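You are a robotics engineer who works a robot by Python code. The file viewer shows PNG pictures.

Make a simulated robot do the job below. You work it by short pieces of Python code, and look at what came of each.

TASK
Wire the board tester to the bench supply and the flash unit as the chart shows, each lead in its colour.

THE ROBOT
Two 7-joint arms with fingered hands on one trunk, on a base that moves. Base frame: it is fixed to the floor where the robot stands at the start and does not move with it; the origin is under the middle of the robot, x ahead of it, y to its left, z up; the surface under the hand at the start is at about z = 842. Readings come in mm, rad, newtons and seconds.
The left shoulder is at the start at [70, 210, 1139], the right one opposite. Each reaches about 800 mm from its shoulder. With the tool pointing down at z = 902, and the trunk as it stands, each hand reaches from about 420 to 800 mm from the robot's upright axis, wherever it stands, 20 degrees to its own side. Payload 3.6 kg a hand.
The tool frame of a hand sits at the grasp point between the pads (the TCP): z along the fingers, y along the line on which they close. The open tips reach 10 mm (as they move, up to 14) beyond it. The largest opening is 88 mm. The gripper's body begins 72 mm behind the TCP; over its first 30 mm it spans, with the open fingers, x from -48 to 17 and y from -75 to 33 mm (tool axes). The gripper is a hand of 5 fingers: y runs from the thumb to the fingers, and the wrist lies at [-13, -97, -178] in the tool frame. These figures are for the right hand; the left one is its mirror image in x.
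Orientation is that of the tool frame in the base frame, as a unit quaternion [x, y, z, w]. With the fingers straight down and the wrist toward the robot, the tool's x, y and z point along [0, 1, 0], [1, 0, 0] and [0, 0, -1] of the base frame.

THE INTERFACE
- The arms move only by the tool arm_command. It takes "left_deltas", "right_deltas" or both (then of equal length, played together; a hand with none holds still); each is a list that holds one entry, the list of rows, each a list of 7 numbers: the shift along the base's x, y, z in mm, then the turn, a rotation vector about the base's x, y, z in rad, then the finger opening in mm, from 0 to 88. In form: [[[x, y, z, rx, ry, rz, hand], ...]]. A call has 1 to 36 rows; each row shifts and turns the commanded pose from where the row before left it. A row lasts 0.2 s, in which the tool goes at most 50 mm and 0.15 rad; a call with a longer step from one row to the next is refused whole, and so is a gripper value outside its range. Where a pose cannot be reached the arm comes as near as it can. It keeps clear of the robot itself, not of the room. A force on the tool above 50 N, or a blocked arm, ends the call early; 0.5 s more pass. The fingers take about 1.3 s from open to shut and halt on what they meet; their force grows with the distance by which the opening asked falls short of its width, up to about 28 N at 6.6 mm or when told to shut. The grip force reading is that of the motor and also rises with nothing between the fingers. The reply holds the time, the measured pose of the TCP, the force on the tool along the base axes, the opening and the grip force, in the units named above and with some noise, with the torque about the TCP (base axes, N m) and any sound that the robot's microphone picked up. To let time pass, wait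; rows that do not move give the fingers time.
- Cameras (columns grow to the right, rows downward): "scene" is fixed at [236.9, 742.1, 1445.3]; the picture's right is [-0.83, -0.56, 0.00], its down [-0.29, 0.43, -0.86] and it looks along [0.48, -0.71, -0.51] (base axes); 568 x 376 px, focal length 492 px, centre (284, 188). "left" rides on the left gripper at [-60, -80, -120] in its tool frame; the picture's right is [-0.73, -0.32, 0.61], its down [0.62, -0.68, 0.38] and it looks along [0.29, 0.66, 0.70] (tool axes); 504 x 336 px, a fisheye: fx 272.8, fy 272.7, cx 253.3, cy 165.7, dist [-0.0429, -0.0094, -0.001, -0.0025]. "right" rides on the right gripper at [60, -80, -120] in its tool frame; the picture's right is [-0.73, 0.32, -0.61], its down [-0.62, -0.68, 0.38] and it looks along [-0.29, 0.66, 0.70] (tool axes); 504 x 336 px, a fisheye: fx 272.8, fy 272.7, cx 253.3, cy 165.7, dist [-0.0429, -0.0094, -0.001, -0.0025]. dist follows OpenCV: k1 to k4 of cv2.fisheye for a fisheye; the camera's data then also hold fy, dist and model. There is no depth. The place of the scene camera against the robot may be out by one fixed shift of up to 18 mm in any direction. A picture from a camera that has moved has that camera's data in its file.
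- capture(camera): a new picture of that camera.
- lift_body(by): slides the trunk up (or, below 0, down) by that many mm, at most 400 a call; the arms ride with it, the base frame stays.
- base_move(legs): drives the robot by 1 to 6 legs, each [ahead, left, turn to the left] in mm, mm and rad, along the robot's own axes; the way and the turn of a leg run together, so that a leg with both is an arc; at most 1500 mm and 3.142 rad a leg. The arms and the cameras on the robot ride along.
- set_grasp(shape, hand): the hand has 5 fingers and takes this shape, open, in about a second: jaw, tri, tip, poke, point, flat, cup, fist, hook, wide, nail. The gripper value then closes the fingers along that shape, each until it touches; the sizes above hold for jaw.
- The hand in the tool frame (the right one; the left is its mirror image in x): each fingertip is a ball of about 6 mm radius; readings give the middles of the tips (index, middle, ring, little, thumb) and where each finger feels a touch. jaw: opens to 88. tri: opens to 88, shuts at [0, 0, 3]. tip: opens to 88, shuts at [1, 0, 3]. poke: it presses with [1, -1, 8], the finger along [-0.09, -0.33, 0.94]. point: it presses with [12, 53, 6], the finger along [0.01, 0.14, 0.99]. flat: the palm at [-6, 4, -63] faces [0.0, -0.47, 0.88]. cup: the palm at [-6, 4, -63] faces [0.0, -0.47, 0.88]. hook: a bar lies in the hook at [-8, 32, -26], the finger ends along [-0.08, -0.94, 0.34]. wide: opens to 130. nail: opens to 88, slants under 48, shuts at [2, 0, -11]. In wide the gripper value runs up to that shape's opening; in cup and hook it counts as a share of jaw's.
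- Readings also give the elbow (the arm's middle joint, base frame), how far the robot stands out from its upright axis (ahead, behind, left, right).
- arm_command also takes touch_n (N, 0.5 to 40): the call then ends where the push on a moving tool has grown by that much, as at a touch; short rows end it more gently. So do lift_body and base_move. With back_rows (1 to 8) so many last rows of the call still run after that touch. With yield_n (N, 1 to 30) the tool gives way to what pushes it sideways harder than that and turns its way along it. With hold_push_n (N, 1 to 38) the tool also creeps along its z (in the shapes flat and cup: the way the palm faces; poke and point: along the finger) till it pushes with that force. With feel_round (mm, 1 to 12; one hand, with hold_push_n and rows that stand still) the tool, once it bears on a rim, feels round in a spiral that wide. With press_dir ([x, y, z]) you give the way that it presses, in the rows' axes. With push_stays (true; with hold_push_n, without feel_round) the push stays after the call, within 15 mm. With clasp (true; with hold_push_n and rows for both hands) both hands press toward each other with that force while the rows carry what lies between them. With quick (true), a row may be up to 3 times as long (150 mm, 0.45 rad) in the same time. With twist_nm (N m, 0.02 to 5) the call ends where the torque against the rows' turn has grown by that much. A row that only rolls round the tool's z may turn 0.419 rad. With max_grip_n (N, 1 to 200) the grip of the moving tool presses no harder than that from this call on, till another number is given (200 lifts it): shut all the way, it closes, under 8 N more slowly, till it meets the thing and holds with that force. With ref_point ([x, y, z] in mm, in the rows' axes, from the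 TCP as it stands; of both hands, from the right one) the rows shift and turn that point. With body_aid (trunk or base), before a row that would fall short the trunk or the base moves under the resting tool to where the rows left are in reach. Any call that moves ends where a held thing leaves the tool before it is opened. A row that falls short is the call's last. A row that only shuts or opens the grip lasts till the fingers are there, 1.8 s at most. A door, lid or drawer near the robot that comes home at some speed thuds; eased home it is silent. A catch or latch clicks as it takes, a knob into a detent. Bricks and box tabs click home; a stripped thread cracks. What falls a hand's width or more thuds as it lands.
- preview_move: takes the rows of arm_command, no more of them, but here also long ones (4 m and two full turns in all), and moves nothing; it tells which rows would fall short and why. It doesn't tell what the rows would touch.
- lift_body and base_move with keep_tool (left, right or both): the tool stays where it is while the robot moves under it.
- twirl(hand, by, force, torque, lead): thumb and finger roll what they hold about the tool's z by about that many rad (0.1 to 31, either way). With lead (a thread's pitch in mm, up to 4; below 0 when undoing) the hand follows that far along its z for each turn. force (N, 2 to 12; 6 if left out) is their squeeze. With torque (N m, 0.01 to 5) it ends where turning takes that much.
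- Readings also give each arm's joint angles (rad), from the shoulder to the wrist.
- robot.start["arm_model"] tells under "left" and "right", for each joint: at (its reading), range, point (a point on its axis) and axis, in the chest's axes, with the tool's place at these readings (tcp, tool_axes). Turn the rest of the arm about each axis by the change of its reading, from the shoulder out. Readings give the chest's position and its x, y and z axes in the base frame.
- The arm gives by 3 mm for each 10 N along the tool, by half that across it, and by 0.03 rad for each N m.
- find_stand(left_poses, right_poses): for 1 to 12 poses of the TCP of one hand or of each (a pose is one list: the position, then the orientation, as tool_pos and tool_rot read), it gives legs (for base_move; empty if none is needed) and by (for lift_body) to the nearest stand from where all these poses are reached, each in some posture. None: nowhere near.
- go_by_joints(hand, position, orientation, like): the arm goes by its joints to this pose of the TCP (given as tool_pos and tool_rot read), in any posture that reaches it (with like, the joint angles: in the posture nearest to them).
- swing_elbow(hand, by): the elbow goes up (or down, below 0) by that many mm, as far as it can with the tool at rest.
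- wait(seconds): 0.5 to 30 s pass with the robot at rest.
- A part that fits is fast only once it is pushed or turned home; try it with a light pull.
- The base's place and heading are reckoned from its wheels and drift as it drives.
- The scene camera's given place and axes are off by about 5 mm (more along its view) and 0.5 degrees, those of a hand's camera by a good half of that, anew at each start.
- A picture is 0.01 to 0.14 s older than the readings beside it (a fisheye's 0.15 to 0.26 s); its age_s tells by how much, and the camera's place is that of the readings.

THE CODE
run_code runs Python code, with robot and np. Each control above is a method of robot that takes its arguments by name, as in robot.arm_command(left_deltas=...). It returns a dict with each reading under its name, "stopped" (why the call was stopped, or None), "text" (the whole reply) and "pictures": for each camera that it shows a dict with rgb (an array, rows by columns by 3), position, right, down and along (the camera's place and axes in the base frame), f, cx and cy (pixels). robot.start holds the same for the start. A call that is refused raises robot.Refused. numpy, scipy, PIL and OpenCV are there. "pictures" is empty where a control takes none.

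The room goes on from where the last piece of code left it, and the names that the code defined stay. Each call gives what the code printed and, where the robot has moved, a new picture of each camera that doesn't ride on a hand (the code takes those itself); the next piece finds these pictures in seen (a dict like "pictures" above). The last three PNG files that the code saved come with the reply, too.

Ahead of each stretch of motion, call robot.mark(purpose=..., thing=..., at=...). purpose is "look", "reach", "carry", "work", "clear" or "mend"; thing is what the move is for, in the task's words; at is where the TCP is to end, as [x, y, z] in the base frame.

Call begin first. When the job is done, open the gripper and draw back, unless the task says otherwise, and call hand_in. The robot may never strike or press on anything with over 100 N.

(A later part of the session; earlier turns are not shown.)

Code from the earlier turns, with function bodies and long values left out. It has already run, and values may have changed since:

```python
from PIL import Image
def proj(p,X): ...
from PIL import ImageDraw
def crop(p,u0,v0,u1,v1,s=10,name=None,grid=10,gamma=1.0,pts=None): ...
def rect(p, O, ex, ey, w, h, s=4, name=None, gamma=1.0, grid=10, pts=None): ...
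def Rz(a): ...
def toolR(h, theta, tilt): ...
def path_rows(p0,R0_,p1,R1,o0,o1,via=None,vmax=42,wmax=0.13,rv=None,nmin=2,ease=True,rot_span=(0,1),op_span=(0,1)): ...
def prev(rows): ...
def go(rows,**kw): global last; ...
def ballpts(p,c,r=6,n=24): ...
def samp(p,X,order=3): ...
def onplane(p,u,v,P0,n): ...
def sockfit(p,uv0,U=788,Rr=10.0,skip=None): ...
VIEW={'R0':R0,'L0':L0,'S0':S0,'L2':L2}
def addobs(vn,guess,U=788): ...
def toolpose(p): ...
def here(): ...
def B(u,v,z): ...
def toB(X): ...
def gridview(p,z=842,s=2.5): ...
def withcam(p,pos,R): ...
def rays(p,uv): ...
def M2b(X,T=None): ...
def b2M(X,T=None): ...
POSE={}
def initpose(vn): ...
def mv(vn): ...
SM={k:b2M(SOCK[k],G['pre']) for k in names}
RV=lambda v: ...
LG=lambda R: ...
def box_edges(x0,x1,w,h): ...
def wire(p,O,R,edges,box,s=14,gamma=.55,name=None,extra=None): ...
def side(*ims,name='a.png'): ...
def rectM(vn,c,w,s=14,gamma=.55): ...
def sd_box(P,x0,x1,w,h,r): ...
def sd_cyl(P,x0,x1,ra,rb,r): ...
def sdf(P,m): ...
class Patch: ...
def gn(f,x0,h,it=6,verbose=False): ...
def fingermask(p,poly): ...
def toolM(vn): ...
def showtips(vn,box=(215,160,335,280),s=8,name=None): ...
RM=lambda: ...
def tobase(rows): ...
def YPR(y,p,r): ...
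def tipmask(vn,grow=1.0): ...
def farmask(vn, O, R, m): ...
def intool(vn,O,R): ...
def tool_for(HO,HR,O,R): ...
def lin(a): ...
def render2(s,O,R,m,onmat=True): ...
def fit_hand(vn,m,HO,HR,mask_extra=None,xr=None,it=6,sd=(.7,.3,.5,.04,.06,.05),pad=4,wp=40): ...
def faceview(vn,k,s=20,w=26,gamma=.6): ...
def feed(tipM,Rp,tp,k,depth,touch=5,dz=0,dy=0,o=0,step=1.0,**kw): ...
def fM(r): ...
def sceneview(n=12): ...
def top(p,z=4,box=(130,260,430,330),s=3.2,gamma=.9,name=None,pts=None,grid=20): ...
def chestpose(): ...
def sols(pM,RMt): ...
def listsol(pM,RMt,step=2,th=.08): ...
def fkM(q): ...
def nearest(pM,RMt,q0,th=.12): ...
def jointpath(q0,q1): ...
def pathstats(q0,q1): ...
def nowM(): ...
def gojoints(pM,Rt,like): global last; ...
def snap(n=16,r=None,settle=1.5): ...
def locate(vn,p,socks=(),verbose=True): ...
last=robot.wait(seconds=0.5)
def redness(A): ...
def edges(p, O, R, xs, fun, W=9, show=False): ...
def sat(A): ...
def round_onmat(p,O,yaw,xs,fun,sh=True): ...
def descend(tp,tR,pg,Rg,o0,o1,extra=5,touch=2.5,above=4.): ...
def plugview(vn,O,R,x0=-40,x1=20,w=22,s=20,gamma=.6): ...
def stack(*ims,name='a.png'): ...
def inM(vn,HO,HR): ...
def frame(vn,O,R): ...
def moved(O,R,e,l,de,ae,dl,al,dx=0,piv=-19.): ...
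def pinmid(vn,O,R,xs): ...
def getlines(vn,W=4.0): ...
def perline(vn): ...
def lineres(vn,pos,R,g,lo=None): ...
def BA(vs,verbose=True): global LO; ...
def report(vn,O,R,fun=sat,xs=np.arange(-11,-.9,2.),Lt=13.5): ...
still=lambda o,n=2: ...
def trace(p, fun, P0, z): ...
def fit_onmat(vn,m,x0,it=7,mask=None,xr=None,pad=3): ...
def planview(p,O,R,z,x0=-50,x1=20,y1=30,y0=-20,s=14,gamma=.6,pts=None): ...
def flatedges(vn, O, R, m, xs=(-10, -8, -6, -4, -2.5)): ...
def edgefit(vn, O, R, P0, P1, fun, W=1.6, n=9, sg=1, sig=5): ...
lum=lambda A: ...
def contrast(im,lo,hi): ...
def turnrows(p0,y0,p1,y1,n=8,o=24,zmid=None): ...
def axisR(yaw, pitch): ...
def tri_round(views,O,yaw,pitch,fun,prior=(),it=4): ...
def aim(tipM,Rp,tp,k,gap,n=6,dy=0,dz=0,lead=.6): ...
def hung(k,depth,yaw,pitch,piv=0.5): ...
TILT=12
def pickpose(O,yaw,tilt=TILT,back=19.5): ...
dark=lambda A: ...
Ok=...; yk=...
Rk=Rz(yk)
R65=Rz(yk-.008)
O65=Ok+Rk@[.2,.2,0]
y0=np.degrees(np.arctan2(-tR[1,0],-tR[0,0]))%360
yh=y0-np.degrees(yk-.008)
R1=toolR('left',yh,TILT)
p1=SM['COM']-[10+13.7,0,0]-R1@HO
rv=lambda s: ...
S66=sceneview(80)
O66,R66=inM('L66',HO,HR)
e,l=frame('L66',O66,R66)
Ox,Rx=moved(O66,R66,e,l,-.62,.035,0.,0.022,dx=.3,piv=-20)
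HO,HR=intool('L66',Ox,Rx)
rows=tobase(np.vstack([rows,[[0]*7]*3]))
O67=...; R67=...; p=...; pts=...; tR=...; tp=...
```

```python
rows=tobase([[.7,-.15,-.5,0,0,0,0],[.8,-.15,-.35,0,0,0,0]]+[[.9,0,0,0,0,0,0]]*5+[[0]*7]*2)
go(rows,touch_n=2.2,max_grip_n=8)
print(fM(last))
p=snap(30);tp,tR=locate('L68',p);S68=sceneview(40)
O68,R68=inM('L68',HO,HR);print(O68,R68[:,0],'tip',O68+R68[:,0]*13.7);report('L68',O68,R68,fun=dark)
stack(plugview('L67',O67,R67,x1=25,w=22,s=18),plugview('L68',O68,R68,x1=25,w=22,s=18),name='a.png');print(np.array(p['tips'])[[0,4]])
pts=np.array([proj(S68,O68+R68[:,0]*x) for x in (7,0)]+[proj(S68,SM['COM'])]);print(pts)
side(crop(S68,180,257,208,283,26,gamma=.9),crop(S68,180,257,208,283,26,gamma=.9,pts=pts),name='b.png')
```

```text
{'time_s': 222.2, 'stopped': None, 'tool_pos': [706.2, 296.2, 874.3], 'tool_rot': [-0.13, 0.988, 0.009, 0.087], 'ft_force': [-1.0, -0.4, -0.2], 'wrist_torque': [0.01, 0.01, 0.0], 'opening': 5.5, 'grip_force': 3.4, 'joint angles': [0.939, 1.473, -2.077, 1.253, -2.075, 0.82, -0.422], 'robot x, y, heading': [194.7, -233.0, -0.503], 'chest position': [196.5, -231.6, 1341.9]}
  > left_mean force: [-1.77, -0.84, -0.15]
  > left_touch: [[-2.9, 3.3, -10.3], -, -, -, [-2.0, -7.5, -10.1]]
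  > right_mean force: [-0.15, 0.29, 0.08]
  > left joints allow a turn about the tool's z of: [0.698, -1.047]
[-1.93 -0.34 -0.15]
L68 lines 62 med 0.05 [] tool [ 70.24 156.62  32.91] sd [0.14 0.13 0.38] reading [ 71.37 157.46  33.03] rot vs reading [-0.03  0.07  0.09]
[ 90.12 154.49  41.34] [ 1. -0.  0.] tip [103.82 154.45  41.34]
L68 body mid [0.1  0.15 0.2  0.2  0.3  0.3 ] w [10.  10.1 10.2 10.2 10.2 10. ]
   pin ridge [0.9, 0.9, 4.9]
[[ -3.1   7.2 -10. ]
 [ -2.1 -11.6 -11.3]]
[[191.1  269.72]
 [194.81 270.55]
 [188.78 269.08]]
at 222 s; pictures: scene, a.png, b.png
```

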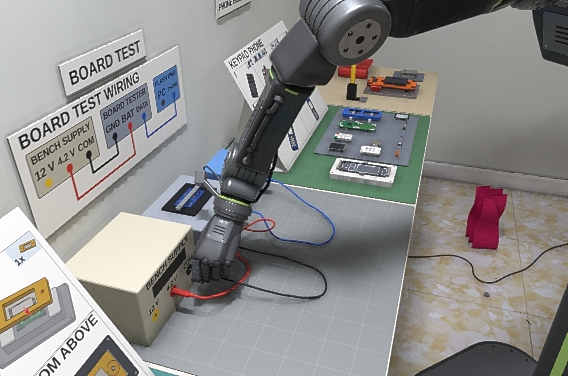

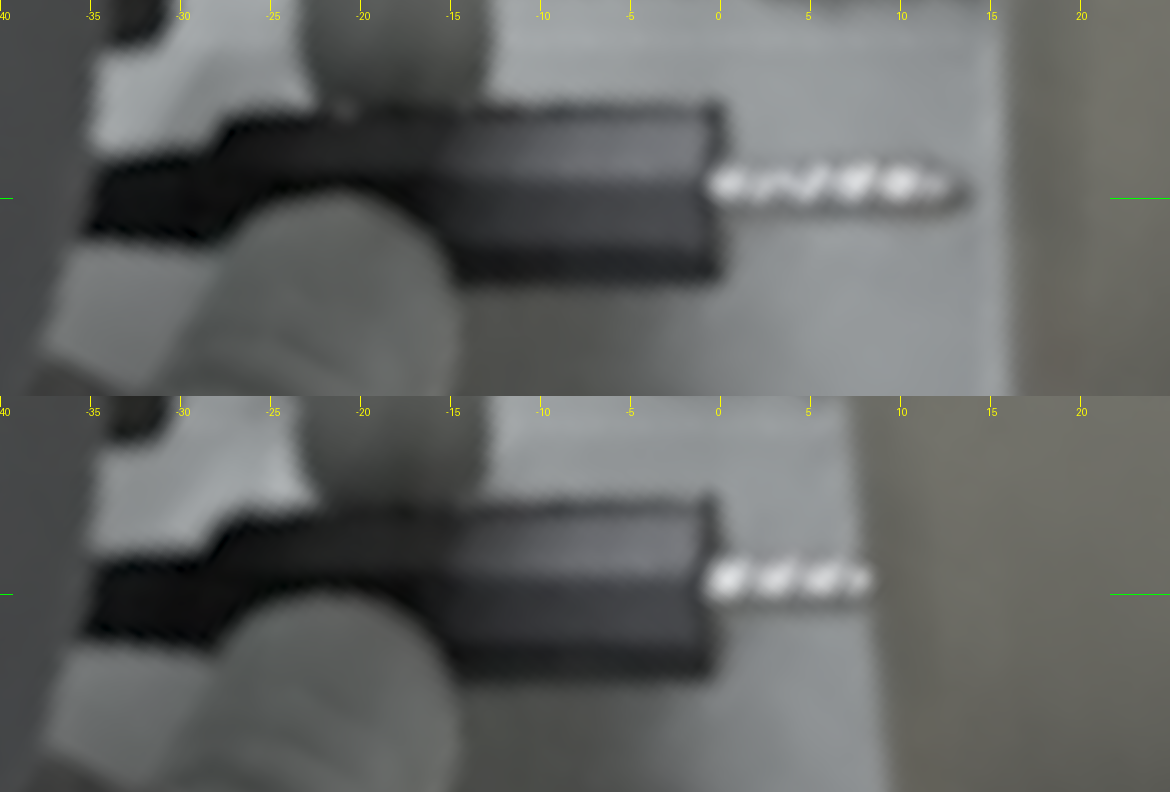

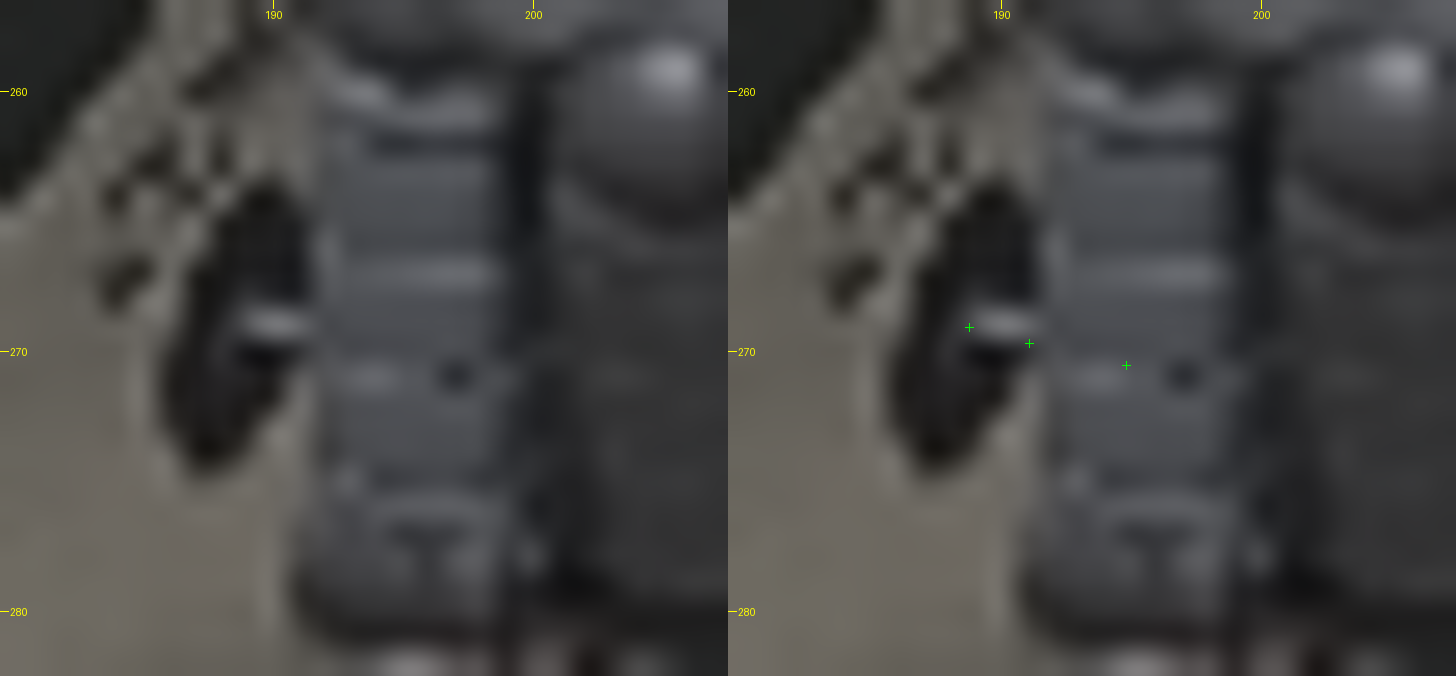

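```python
robot.mark(purpose='work',thing='black lead, press the plug home in COM',at=M2b(tp+[11,0,0]).tolist())
go(tobase([[1.0,0,0,0,0,0,0]]*5+[[0]*7]*2),touch_n=3.2,max_grip_n=12)
print(fM(last))
p=snap(30);tp,tR=locate('L69',p)
O69,R69=inM('L69',HO,HR);print(O69,R69[:,0],'tip',O69+R69[:,0]*13.7);report('L69',O69,R69,fun=dark)
stack(plugview('L68',O68,R68,x1=25,w=22,s=18),plugview('L69',O69,R69,x1=25,w=22,s=18),name='a.png');print(np.array(p['tips'])[[0,4]])
```

```text
{'time_s': 223.9, 'stopped': "stopped in row 6 (left hand): the force on the tool changed by as much as was asked; the commanded pose now lies on the row's line, as far along as the tool got", 'tool_pos': [709.8, 296.4, 873.6], 'tool_rot': [-0.13, 0.988, 0.01, 0.088], 'ft_force': [1.0, 0.6, -0.1], 'wrist_torque': [-0.02, -0.03, 0.0], 'opening': 4.7, 'grip_force': 12.2, 'joint angles': [0.939, 1.466, -2.073, 1.236, -2.061, 0.817, -0.438], 'robot x, y, heading': [194.8, -232.9, -0.503], 'chest position': [197.2, -231.7, 1341.9]}
  > left_touch: [[-2.2, 4.0, -9.2], -, -, -, [-1.4, -6.6, -10.2]]
  > left joints allow a turn about the tool's z of: [0.698, -1.047]
  > stopped in row 6 (left hand): the force on the tool changed by as much as was asked; the commanded pose now lies on the row's line, as far along as the tool got
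[ 1.12  0.31 -0.1 ]
L69 lines 45 med 0.06 [] tool [ 74.93 156.81  32.9 ] sd [0.16 0.14 0.43] reading [ 74.89 156.69  32.33] rot vs reading [-0.35  0.1   0.09]
[ 94.79 154.71  41.37] [ 1. -0.  0.] tip [108.49 154.68  41.41]
L69 body mid [ 0.3   0.35  0.4   0.4   0.45 -2.2 ] w [10.   9.9 10.  10.  10.1  4.8]
   pin ridge [1.0, 4.5, 4.9]
[[ -3.1   7.2 -10. ]
 [ -2.7 -10.2 -12.1]]
at 224 s; pictures: scene, a.png
```

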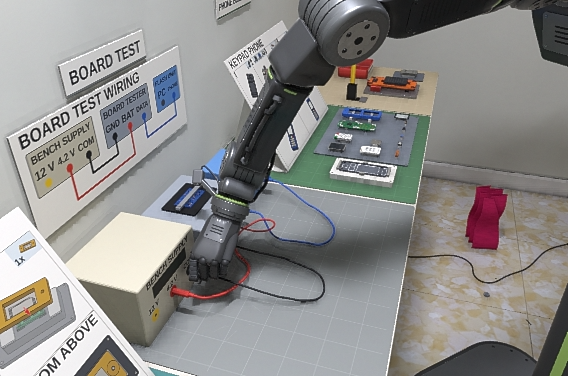

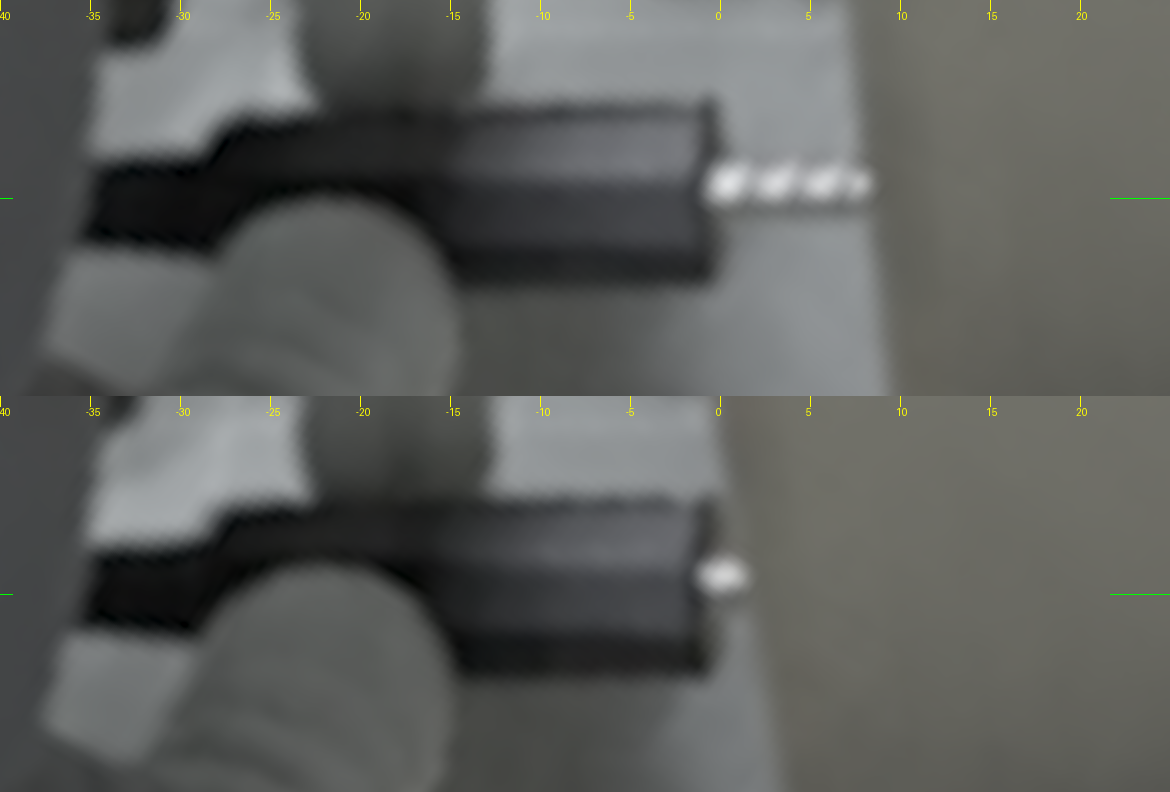

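```python
rows=tobase([[1.2,-.06,0,0,0,0,0]]*11+[[0]*7]*2)
go(rows,touch_n=12.5,max_grip_n=13)
print(fM(last))
p=snap(30);tp,tR=locate('L70',p);S70=sceneview(30)
Oh,Rh=hung('COM',13.7,0,0)
stack(plugview('L69',Oh,Rh,x0=-45,x1=5,w=26,s=18),plugview('L70',Oh,Rh,x0=-45,x1=5,w=26,s=18),name='a.png');print(np.array(p['tips'])[[0,4]])
```

```text
{'time_s': 226.7, 'stopped': None, 'tool_pos': [717.8, 300.2, 874.5], 'tool_rot': [-0.131, 0.988, 0.012, 0.087], 'ft_force': [-10.8, -2.9, 1.7], 'wrist_torque': [0.03, -0.12, 0.01], 'opening': 4.0, 'grip_force': 13.0, 'joint angles': [0.932, 1.436, -2.068, 1.173, -2.014, 0.808, -0.487], 'robot x, y, heading': [194.7, -233.0, -0.503], 'chest position': [194.2, -233.8, 1340.8]}
  > left_mean force: [-10.48, -3.61, 1.09]
  > left_touch: [[-4.4, 3.5, -7.9], -, -, -, [-0.3, -6.8, -8.7]]
  > right_mean force: [0.0, 0.11, 0.17]
  > left joints allow a turn about the tool's z of: [0.698, -0.873]
[-11.06  -0.68   1.09]
L70 lines 29 med 0.05 [] tool [ 83.11 157.47  33.78] sd [0.25 0.18 0.56] reading [ 83.61 158.22  33.23] rot vs reading [-0.34  0.03 -0.01]
[[ -4.6   5.7  -9.7]
 [  0.4 -11.3 -11.9]]
at 227 s; pictures: scene, a.png
```

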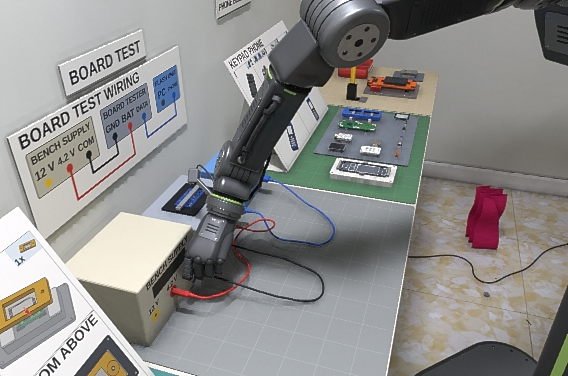

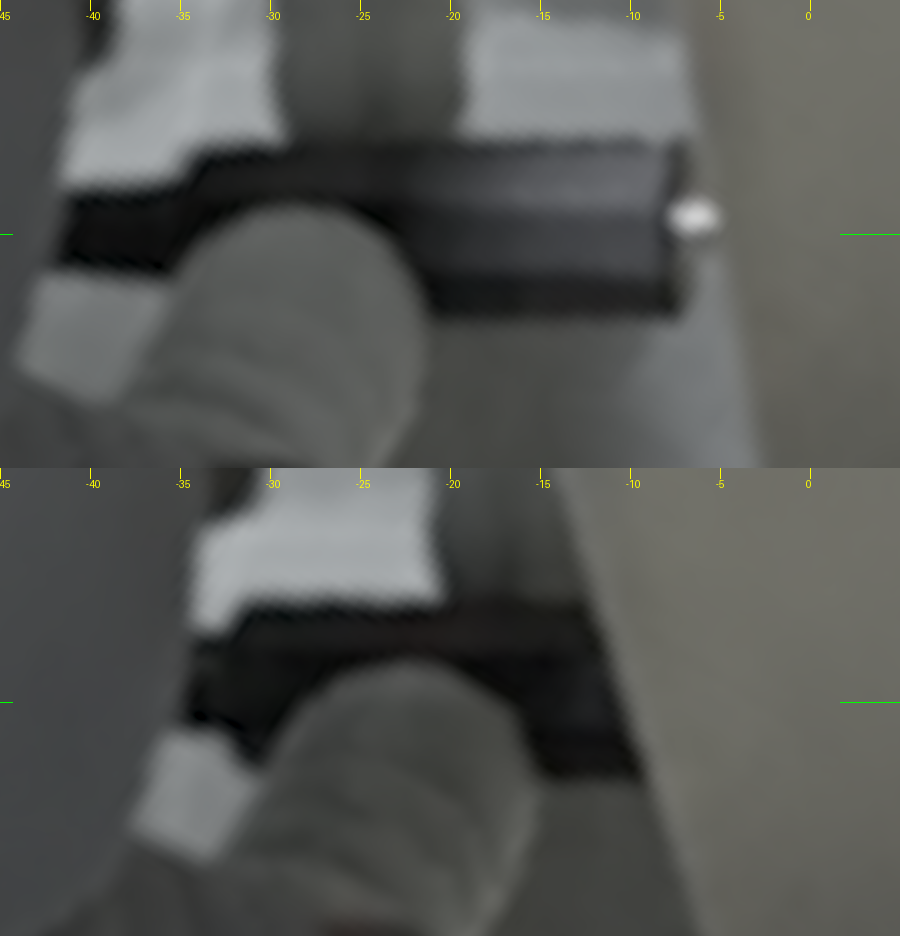

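```python
rows=tobase([[.9,-.25,-.1,0,0,0,0]]*5+[[0]*7]*2)
go(rows,touch_n=7,max_grip_n=16)
print(fM(last))
p=snap(30);tp,tR=locate('L71',p);S71=sceneview(30)
stack(plugview('L70',Oh,Rh,x0=-45,x1=5,w=26,s=18),plugview('L71',Oh,Rh,x0=-45,x1=5,w=26,s=18),name='a.png');print(np.array(p['tips'])[[0,4]])
side(crop(S70,175,240,235,300,12,gamma=.7),crop(S71,175,240,235,300,12,gamma=.7),name='b.png')
```

```text
{'time_s': 228.3, 'stopped': None, 'tool_pos': [721.4, 300.4, 874.9], 'tool_rot': [-0.131, 0.988, 0.011, 0.086], 'ft_force': [-13.1, -3.1, 0.6], 'wrist_torque': [0.03, -0.14, -0.05], 'opening': 4.1, 'grip_force': 16.0, 'joint angles': [0.932, 1.424, -2.065, 1.152, -2.0, 0.808, -0.504], 'robot x, y, heading': [194.7, -233.0, -0.503], 'chest position': [194.0, -233.5, 1340.8]}
  > left_mean force: [-12.17, -3.3, 1.26]
  > left_touch: [[-3.8, 2.9, -7.4], -, -, -, [-1.7, -6.9, -9.1]]
  > right_mean force: [0.09, 0.25, 0.0]
  > left joints allow a turn about the tool's z of: [0.698, -0.873]
  > heard: snap
[-12.61   0.07   1.26]
L71 lines 27 med 0.14 [] tool [ 86.87 156.73  33.93] sd [0.27 0.18 0.52] reading [ 87.14 157.45  33.63] rot vs reading [-0.24 -0.15 -0.09]
[[ -4.2   6.  -10.7]
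 [ -2.6 -10.7 -11.7]]
at 228 s; pictures: scene, a.png, b.png
```

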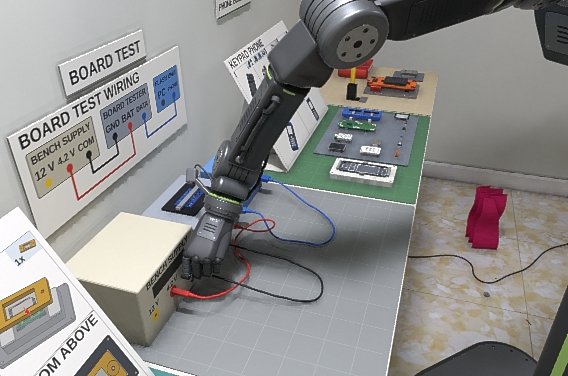

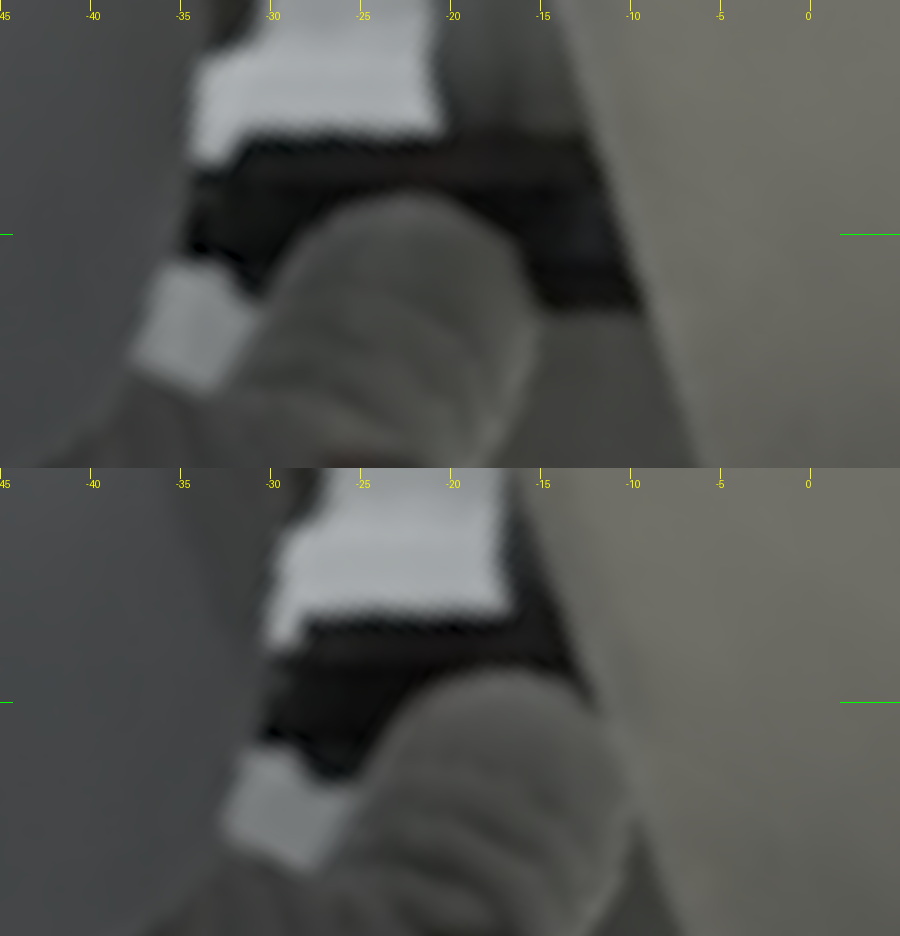

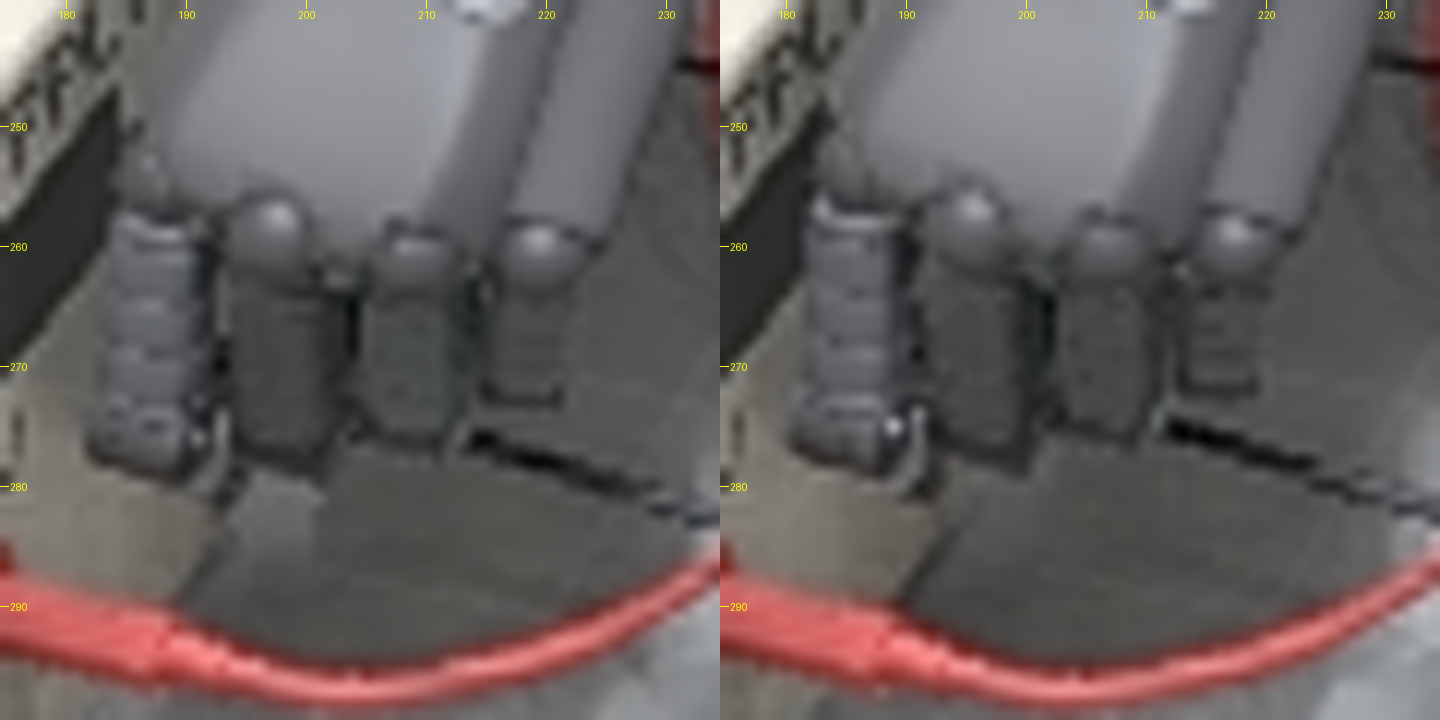

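```python
robot.mark(purpose='work',thing='black lead, light pull on the plug in COM',at=M2b(tp+[-4,0,0]).tolist())
go(tobase([[-2.5,.15,0,0,0,0,0]]*3+[[-1.6,.1,0,0,0,0,0],[-1.1,0,0,0,0,0,0]]+[[0]*7]*3),max_grip_n=12)
print(fM(last))
p=snap(30);tp,tR=locate('L72',p)
stack(plugview('L71',Oh,Rh,x0=-45,x1=5,w=26,s=18),plugview('L72',Oh,Rh,x0=-45,x1=5,w=26,s=18),name='a.png')
```

```text
{'time_s': 230.2, 'stopped': None, 'tool_pos': [717.1, 298.4, 873.3], 'tool_rot': [-0.13, 0.988, 0.009, 0.087], 'ft_force': [4.0, -0.2, 2.5], 'wrist_torque': [0.04, 0.01, -0.06], 'opening': 4.9, 'grip_force': 12.4, 'joint angles': [0.932, 1.447, -2.061, 1.194, -2.033, 0.812, -0.473], 'robot x, y, heading': [194.8, -233.0, -0.503], 'chest position': [198.2, -232.0, 1341.1]}
  > left_mean force: [3.36, 0.37, 2.32]
  > left_touch: [[-2.6, 3.0, -9.0], -, -, -, [-4.9, -6.4, -10.4]]
  > right_mean force: [-0.46, -0.12, 0.49]
  > left joints allow a turn about the tool's z of: [0.698, -0.873]
[ 3.34 -0.54  2.32]
L72 lines 35 med 0.05 [] tool [ 83.36 156.09  32.61] sd [0.21 0.17 0.54] reading [ 82.46 156.67  32.03] rot vs reading [ 0.02  0.11 -0.09]
at 230 s; pictures: scene, a.png
```

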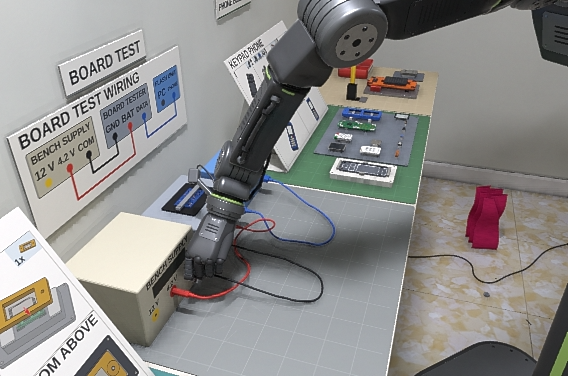

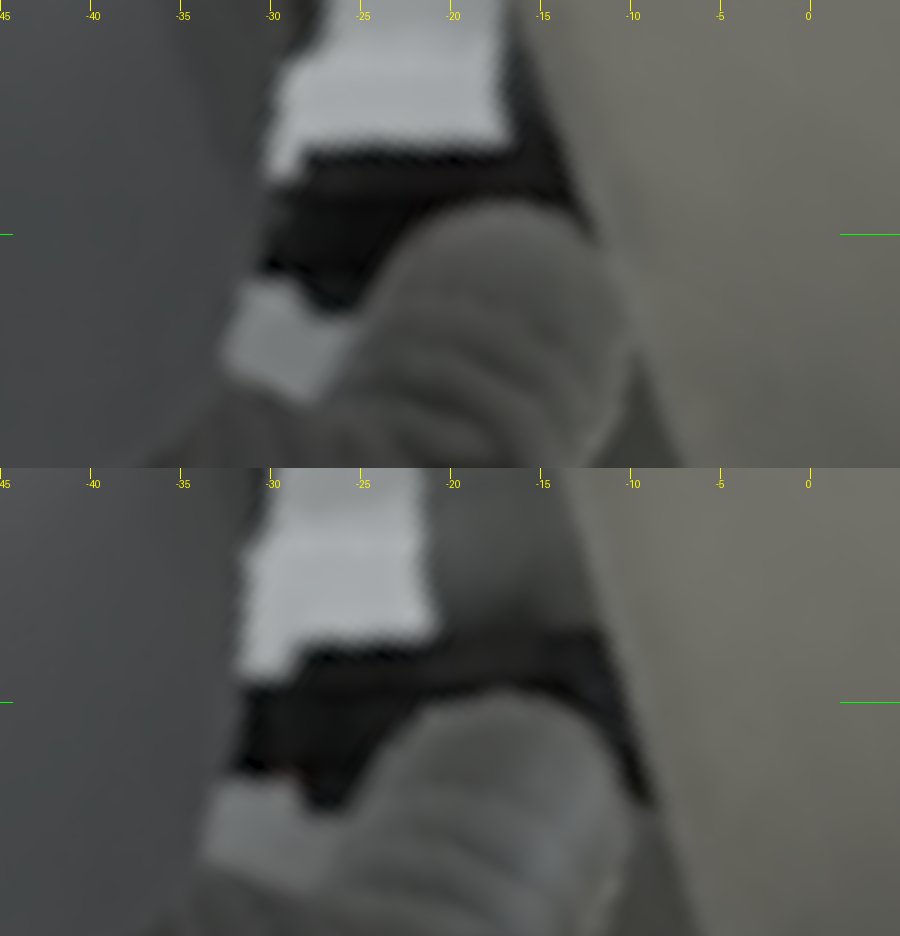

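```python
p0=tp+[1.6,.2,1.];pe=np.array([-100,120,140.])
rows=path_rows(p0,tR,pe,tR,24,24,via=[p0+[-12,0,60],p0+[-60,-8,100]],vmax=26)
rows[:,6]=24;rows[6:,6]=40
rows=np.vstack([rows,[[0,0,0,0,0,0,40]]*2]);print(len(rows),(np.cumsum(rows[:,:3],0)[::2]+p0).round())
robot.mark(purpose='clear',thing='black lead, plug in COM',at=M2b(pe).tolist())
if prev(tobase(rows)):
    go(tobase([[1.6,.2,1,0,0,0,0],[0,0,0,0,0,0,24]]))
    if last['left_opening']>22:
        go(tobase(rows))
        p=snap(30);locate('L73',p);S73=sceneview(60)
        crop(S73,150,150,350,320,7,'a.png',gamma=.8)
        Image.fromarray(np.clip(S73['rgb'],0,255).astype(np.uint8)).resize((1420,940),Image.LANCZOS).save('b.png')
        Image.fromarray(np.clip(p['rgb'],0,255).astype(np.uint8)).resize((1260,840),Image.LANCZOS).save('c.png')
```

```text
14 [[  82.  156.   45.]
 [  67.  154.   76.]
 [  34.  149.  107.]
 [ -11.  140.  127.]
 [ -55.  130.  136.]
 [ -89.  122.  139.]
 [-100.  120.  140.]]
preview: every row is in reach
{'time_s': 232.0, 'stopped': None, 'tool_pos': [717.6, 298.8, 873.8], 'tool_rot': [-0.131, 0.988, 0.009, 0.087], 'ft_force': [0.3, 0.9, 0.3], 'wrist_torque': [-0.01, 0.02, 0.04], 'opening': 24.0, 'grip_force': 0.1, 'joint angles': [0.932, 1.445, -2.059, 1.189, -2.026, 0.813, -0.48], 'robot x, y, heading': [194.8, -232.9, -0.503], 'chest position': [197.7, -231.7, 1341.1]}
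  > left joints allow a turn about the tool's z of: [0.698, -0.873]
{'time_s': 235.0, 'stopped': None, 'tool_pos': [549.7, 213.5, 983.0], 'tool_rot': [-0.131, 0.988, 0.009, 0.088], 'ft_force': [0.4, -0.9, 0.8], 'wrist_torque': [0.0, 0.0, 0.03], 'opening': 40.8, 'grip_force': 0.0, 'joint angles': [1.0, 2.04, -2.039, 2.213, -2.492, 1.227, -0.127], 'robot x, y, heading': [194.8, -233.0, -0.503], 'chest position': [197.9, -231.9, 1344.5]}
  > left_mean force: [-0.5, -0.47, 0.03]
  > right_mean force: [-0.13, -0.17, 0.1]
  > left joints allow a turn about the tool's z of: [0.349, -4.189]
L73 lines 446 med 0.05 [] tool [-100.74  120.34  140.94] sd [0.15 0.14 0.1 ] reading [-101.54  119.58  141.73] rot vs reading [ 0.23 -0.08 -0.1 ]
at 235 s; pictures: scene, a.png, b.png, c.png
```

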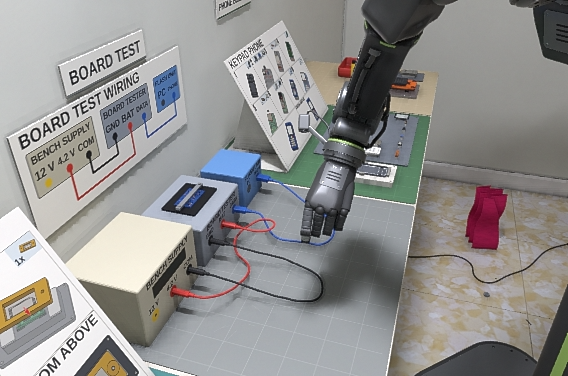

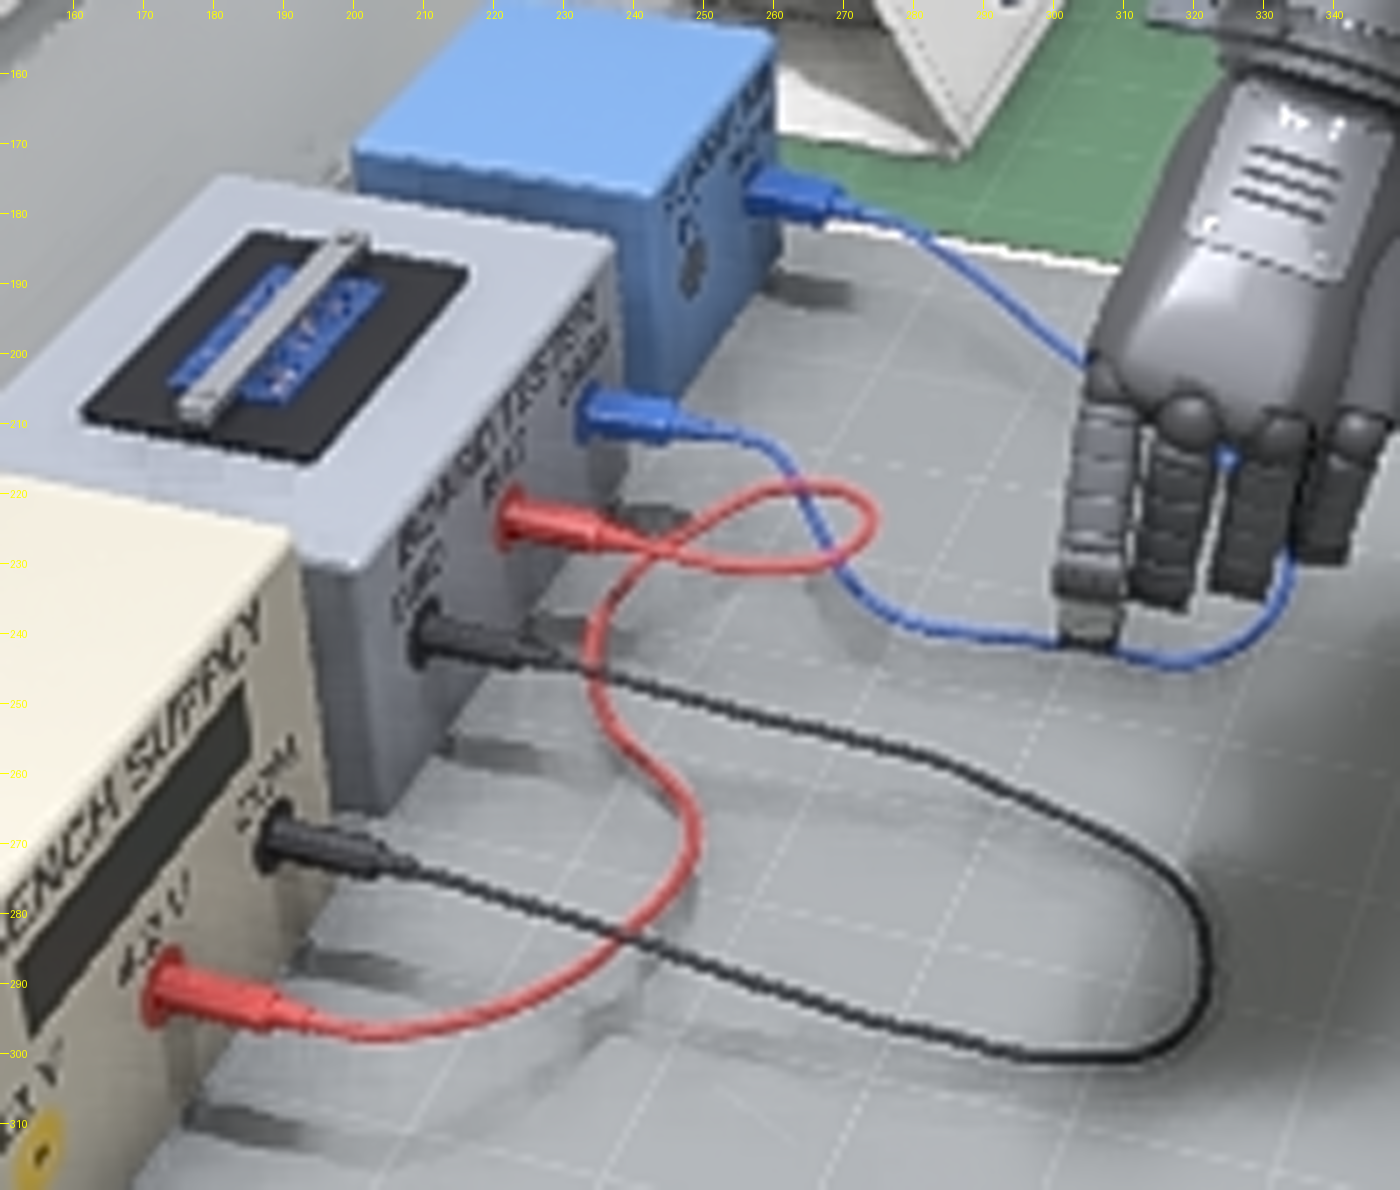

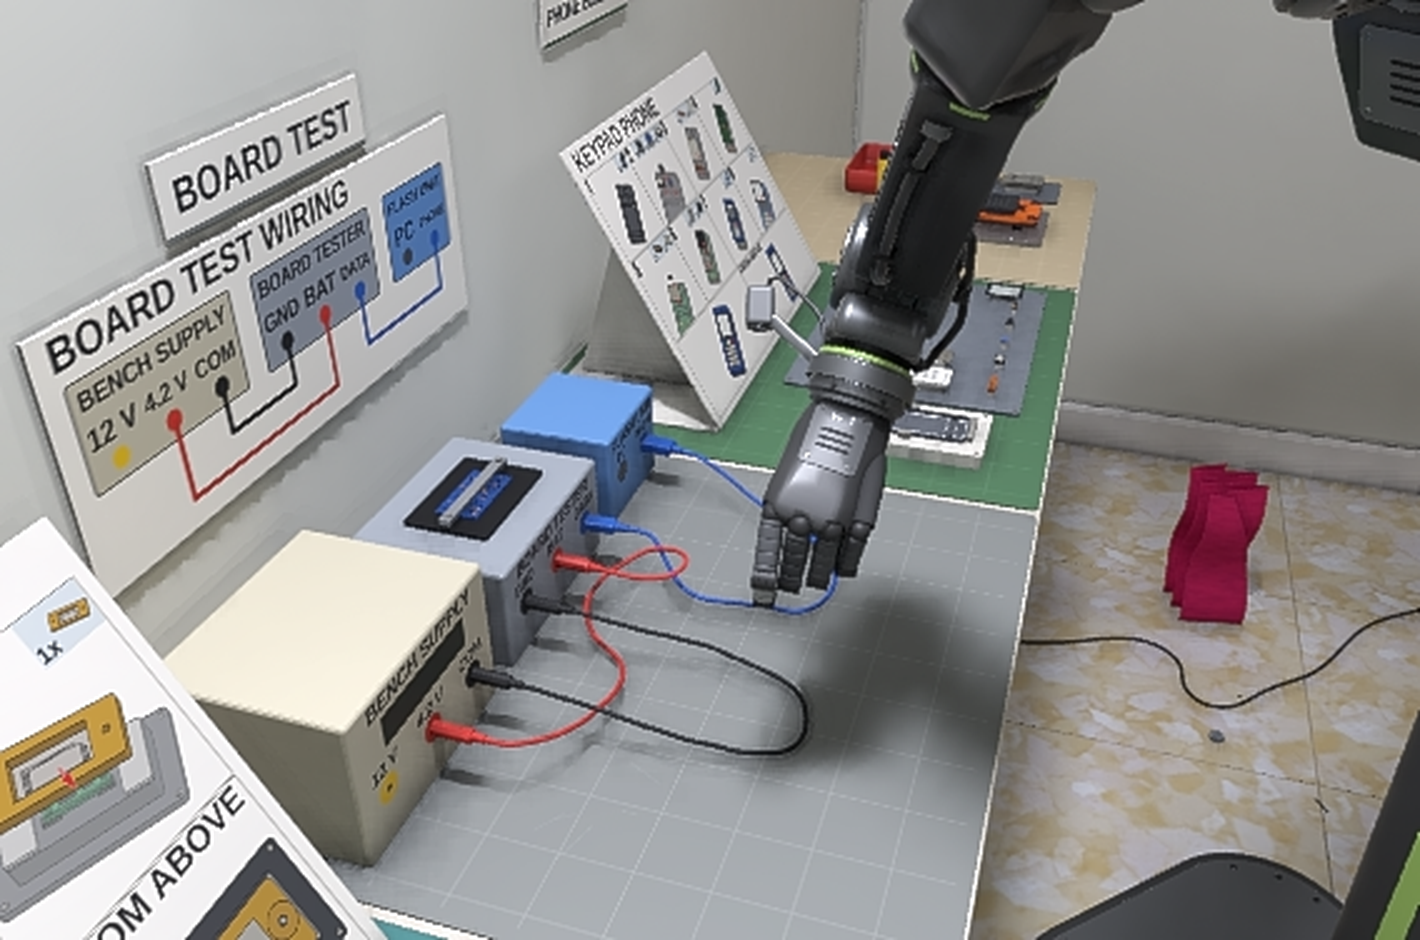

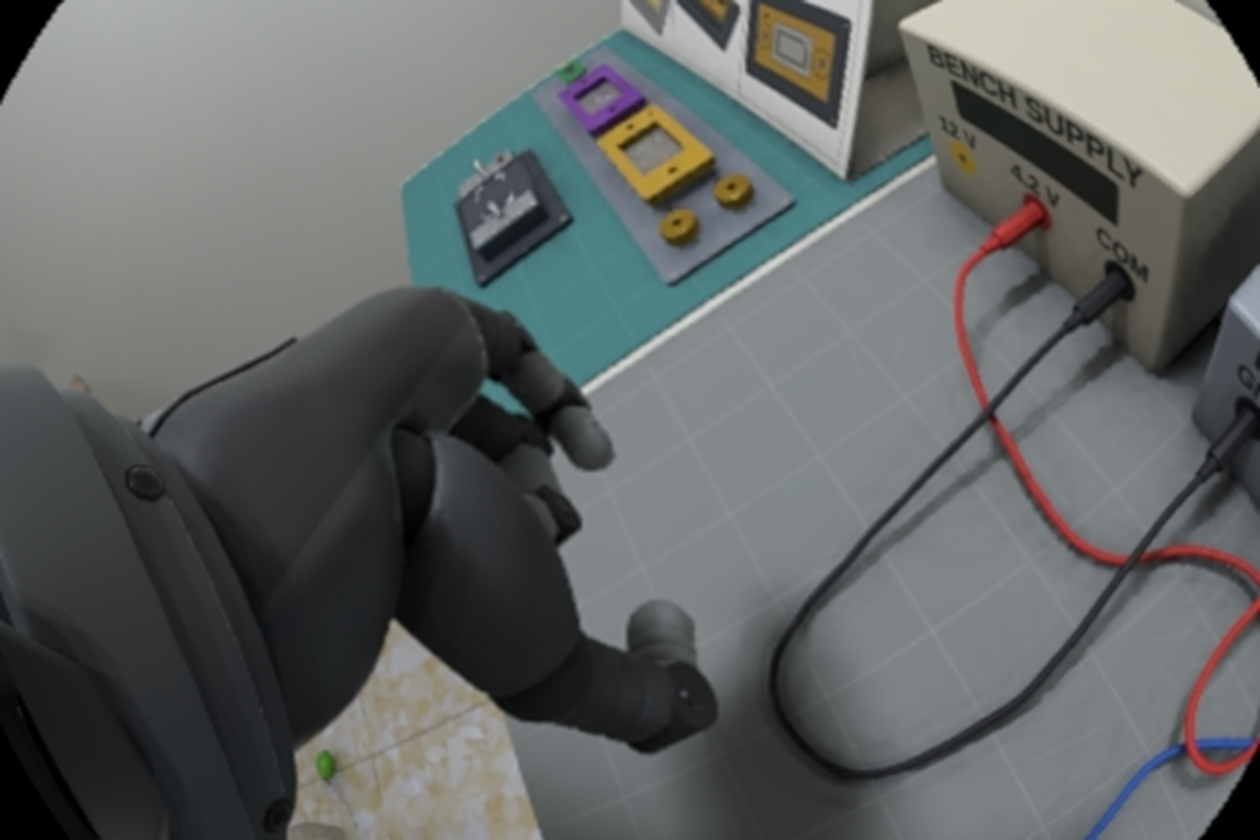

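```python
VIEW['S73']=S73;POSE['S73']=POSE['S0']
ims=[]
for k in ('4.2','COM','GND','BAT','DATA','PHONE'):
    Oh,Rh=hung(k,13.7,0,0);e=np.cross([1,0,0],S73['position']-Oh);e/=np.linalg.norm(e)
    im=rect(S73,Oh+[-45,0,0]+e*14*np.sign(e[2]),[1,0,0],-e*np.sign(e[2]),55,28,9,gamma=.7,grid=5);d=ImageDraw.Draw(im);d.line([45*9,20,45*9,40],fill='lime');d.line([17*9,20,17*9,40],fill='lime');d.text((5,230),k,fill='white');ims.append(im)
im=Image.new('RGB',(495*3,252*2))
for i,a in enumerate(ims): im.paste(a,(495*(i%3),252*(i//3)))
im.save('a.png')
s0=np.clip(VIEW['S0']['rgb'],0,255).astype(float);s1=np.clip(S73['rgb'],0,255).astype(float)
side(Image.fromarray(s0.astype(np.uint8)).resize((852,564),Image.LANCZOS),Image.fromarray(np.clip(abs(s1*np.median(s0)/np.median(s1)-s0)*3,0,255).astype(np.uint8)).resize((852,564)),name='b.png')
stack(*[plugview('L73',*hung(k,13.7,0,0),x0=-45,x1=10,w=22,s=14) for k in ('4.2','COM','GND')],name='c.png')
```

```text
at 235 s; pictures: a.png, b.png, c.png
```

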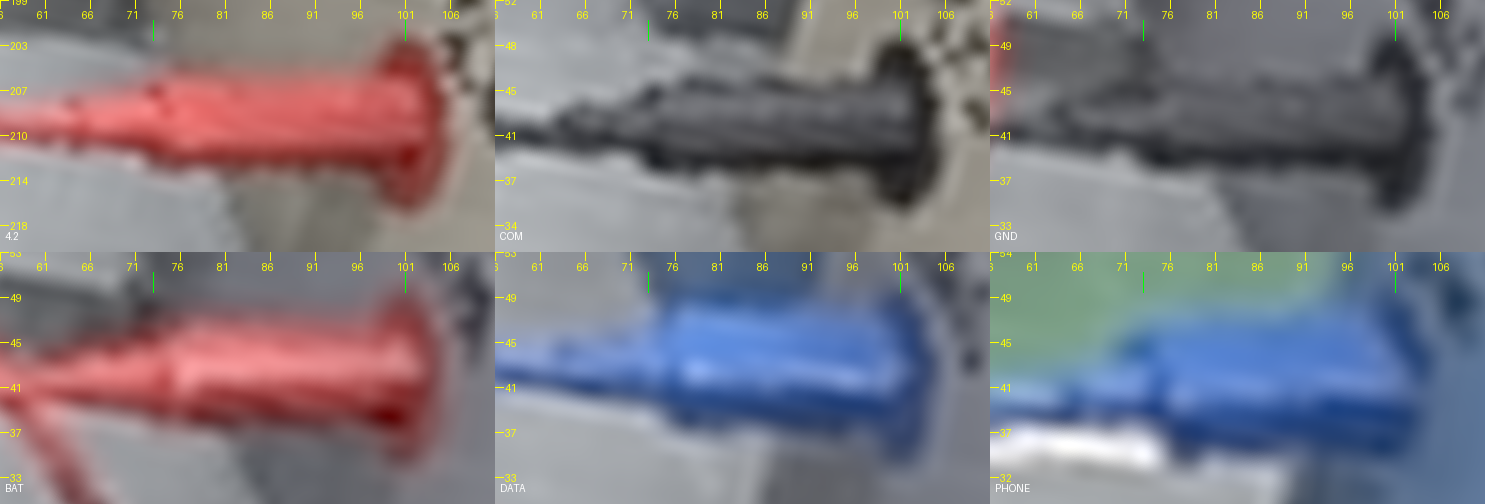

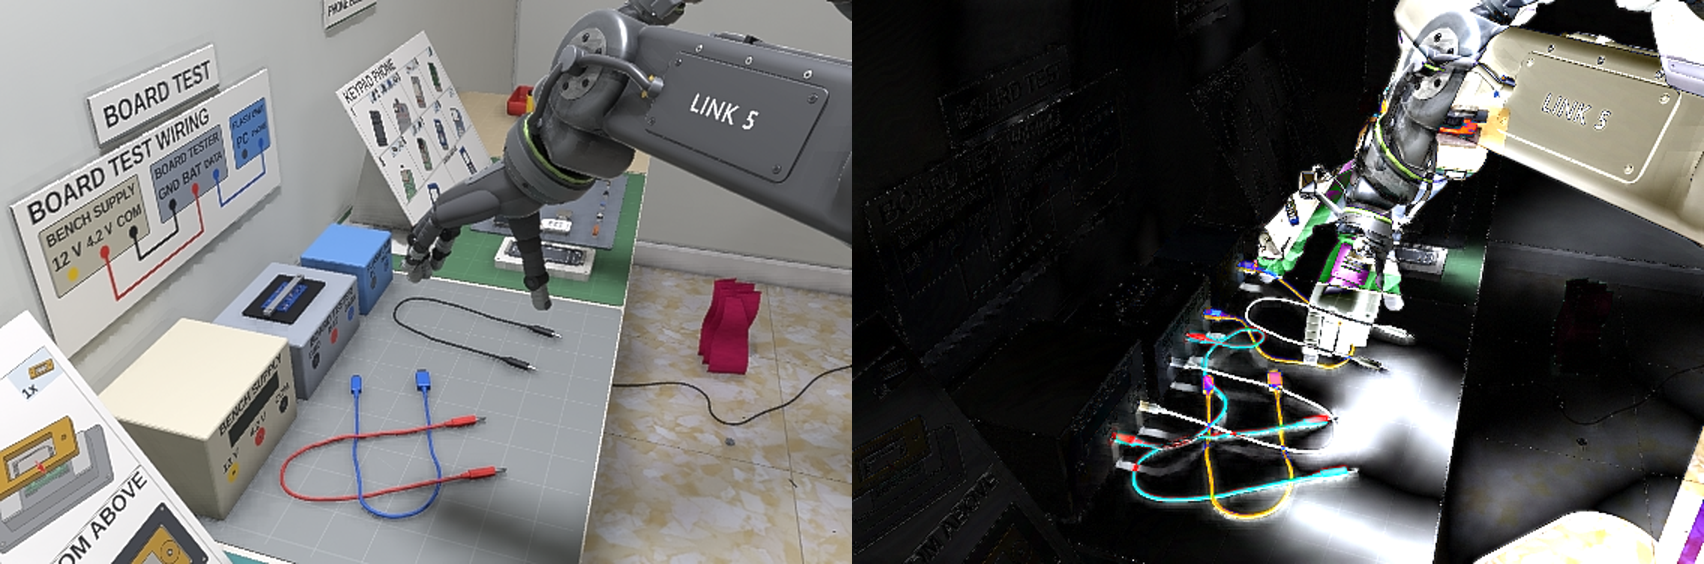

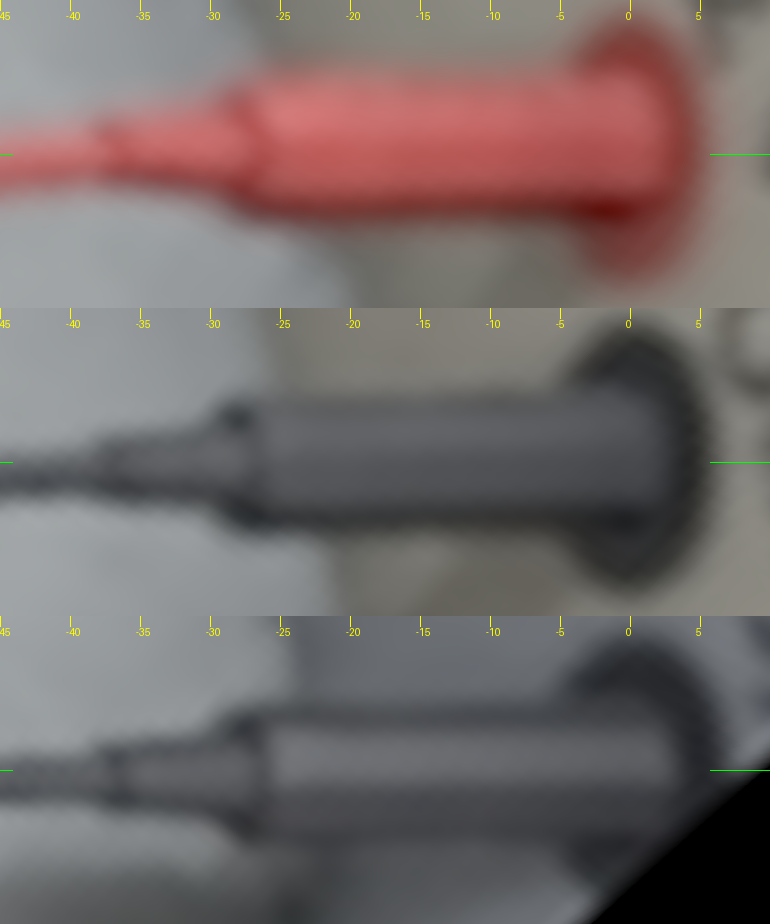

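Request:
hand_in()

```text
Handed in.
```

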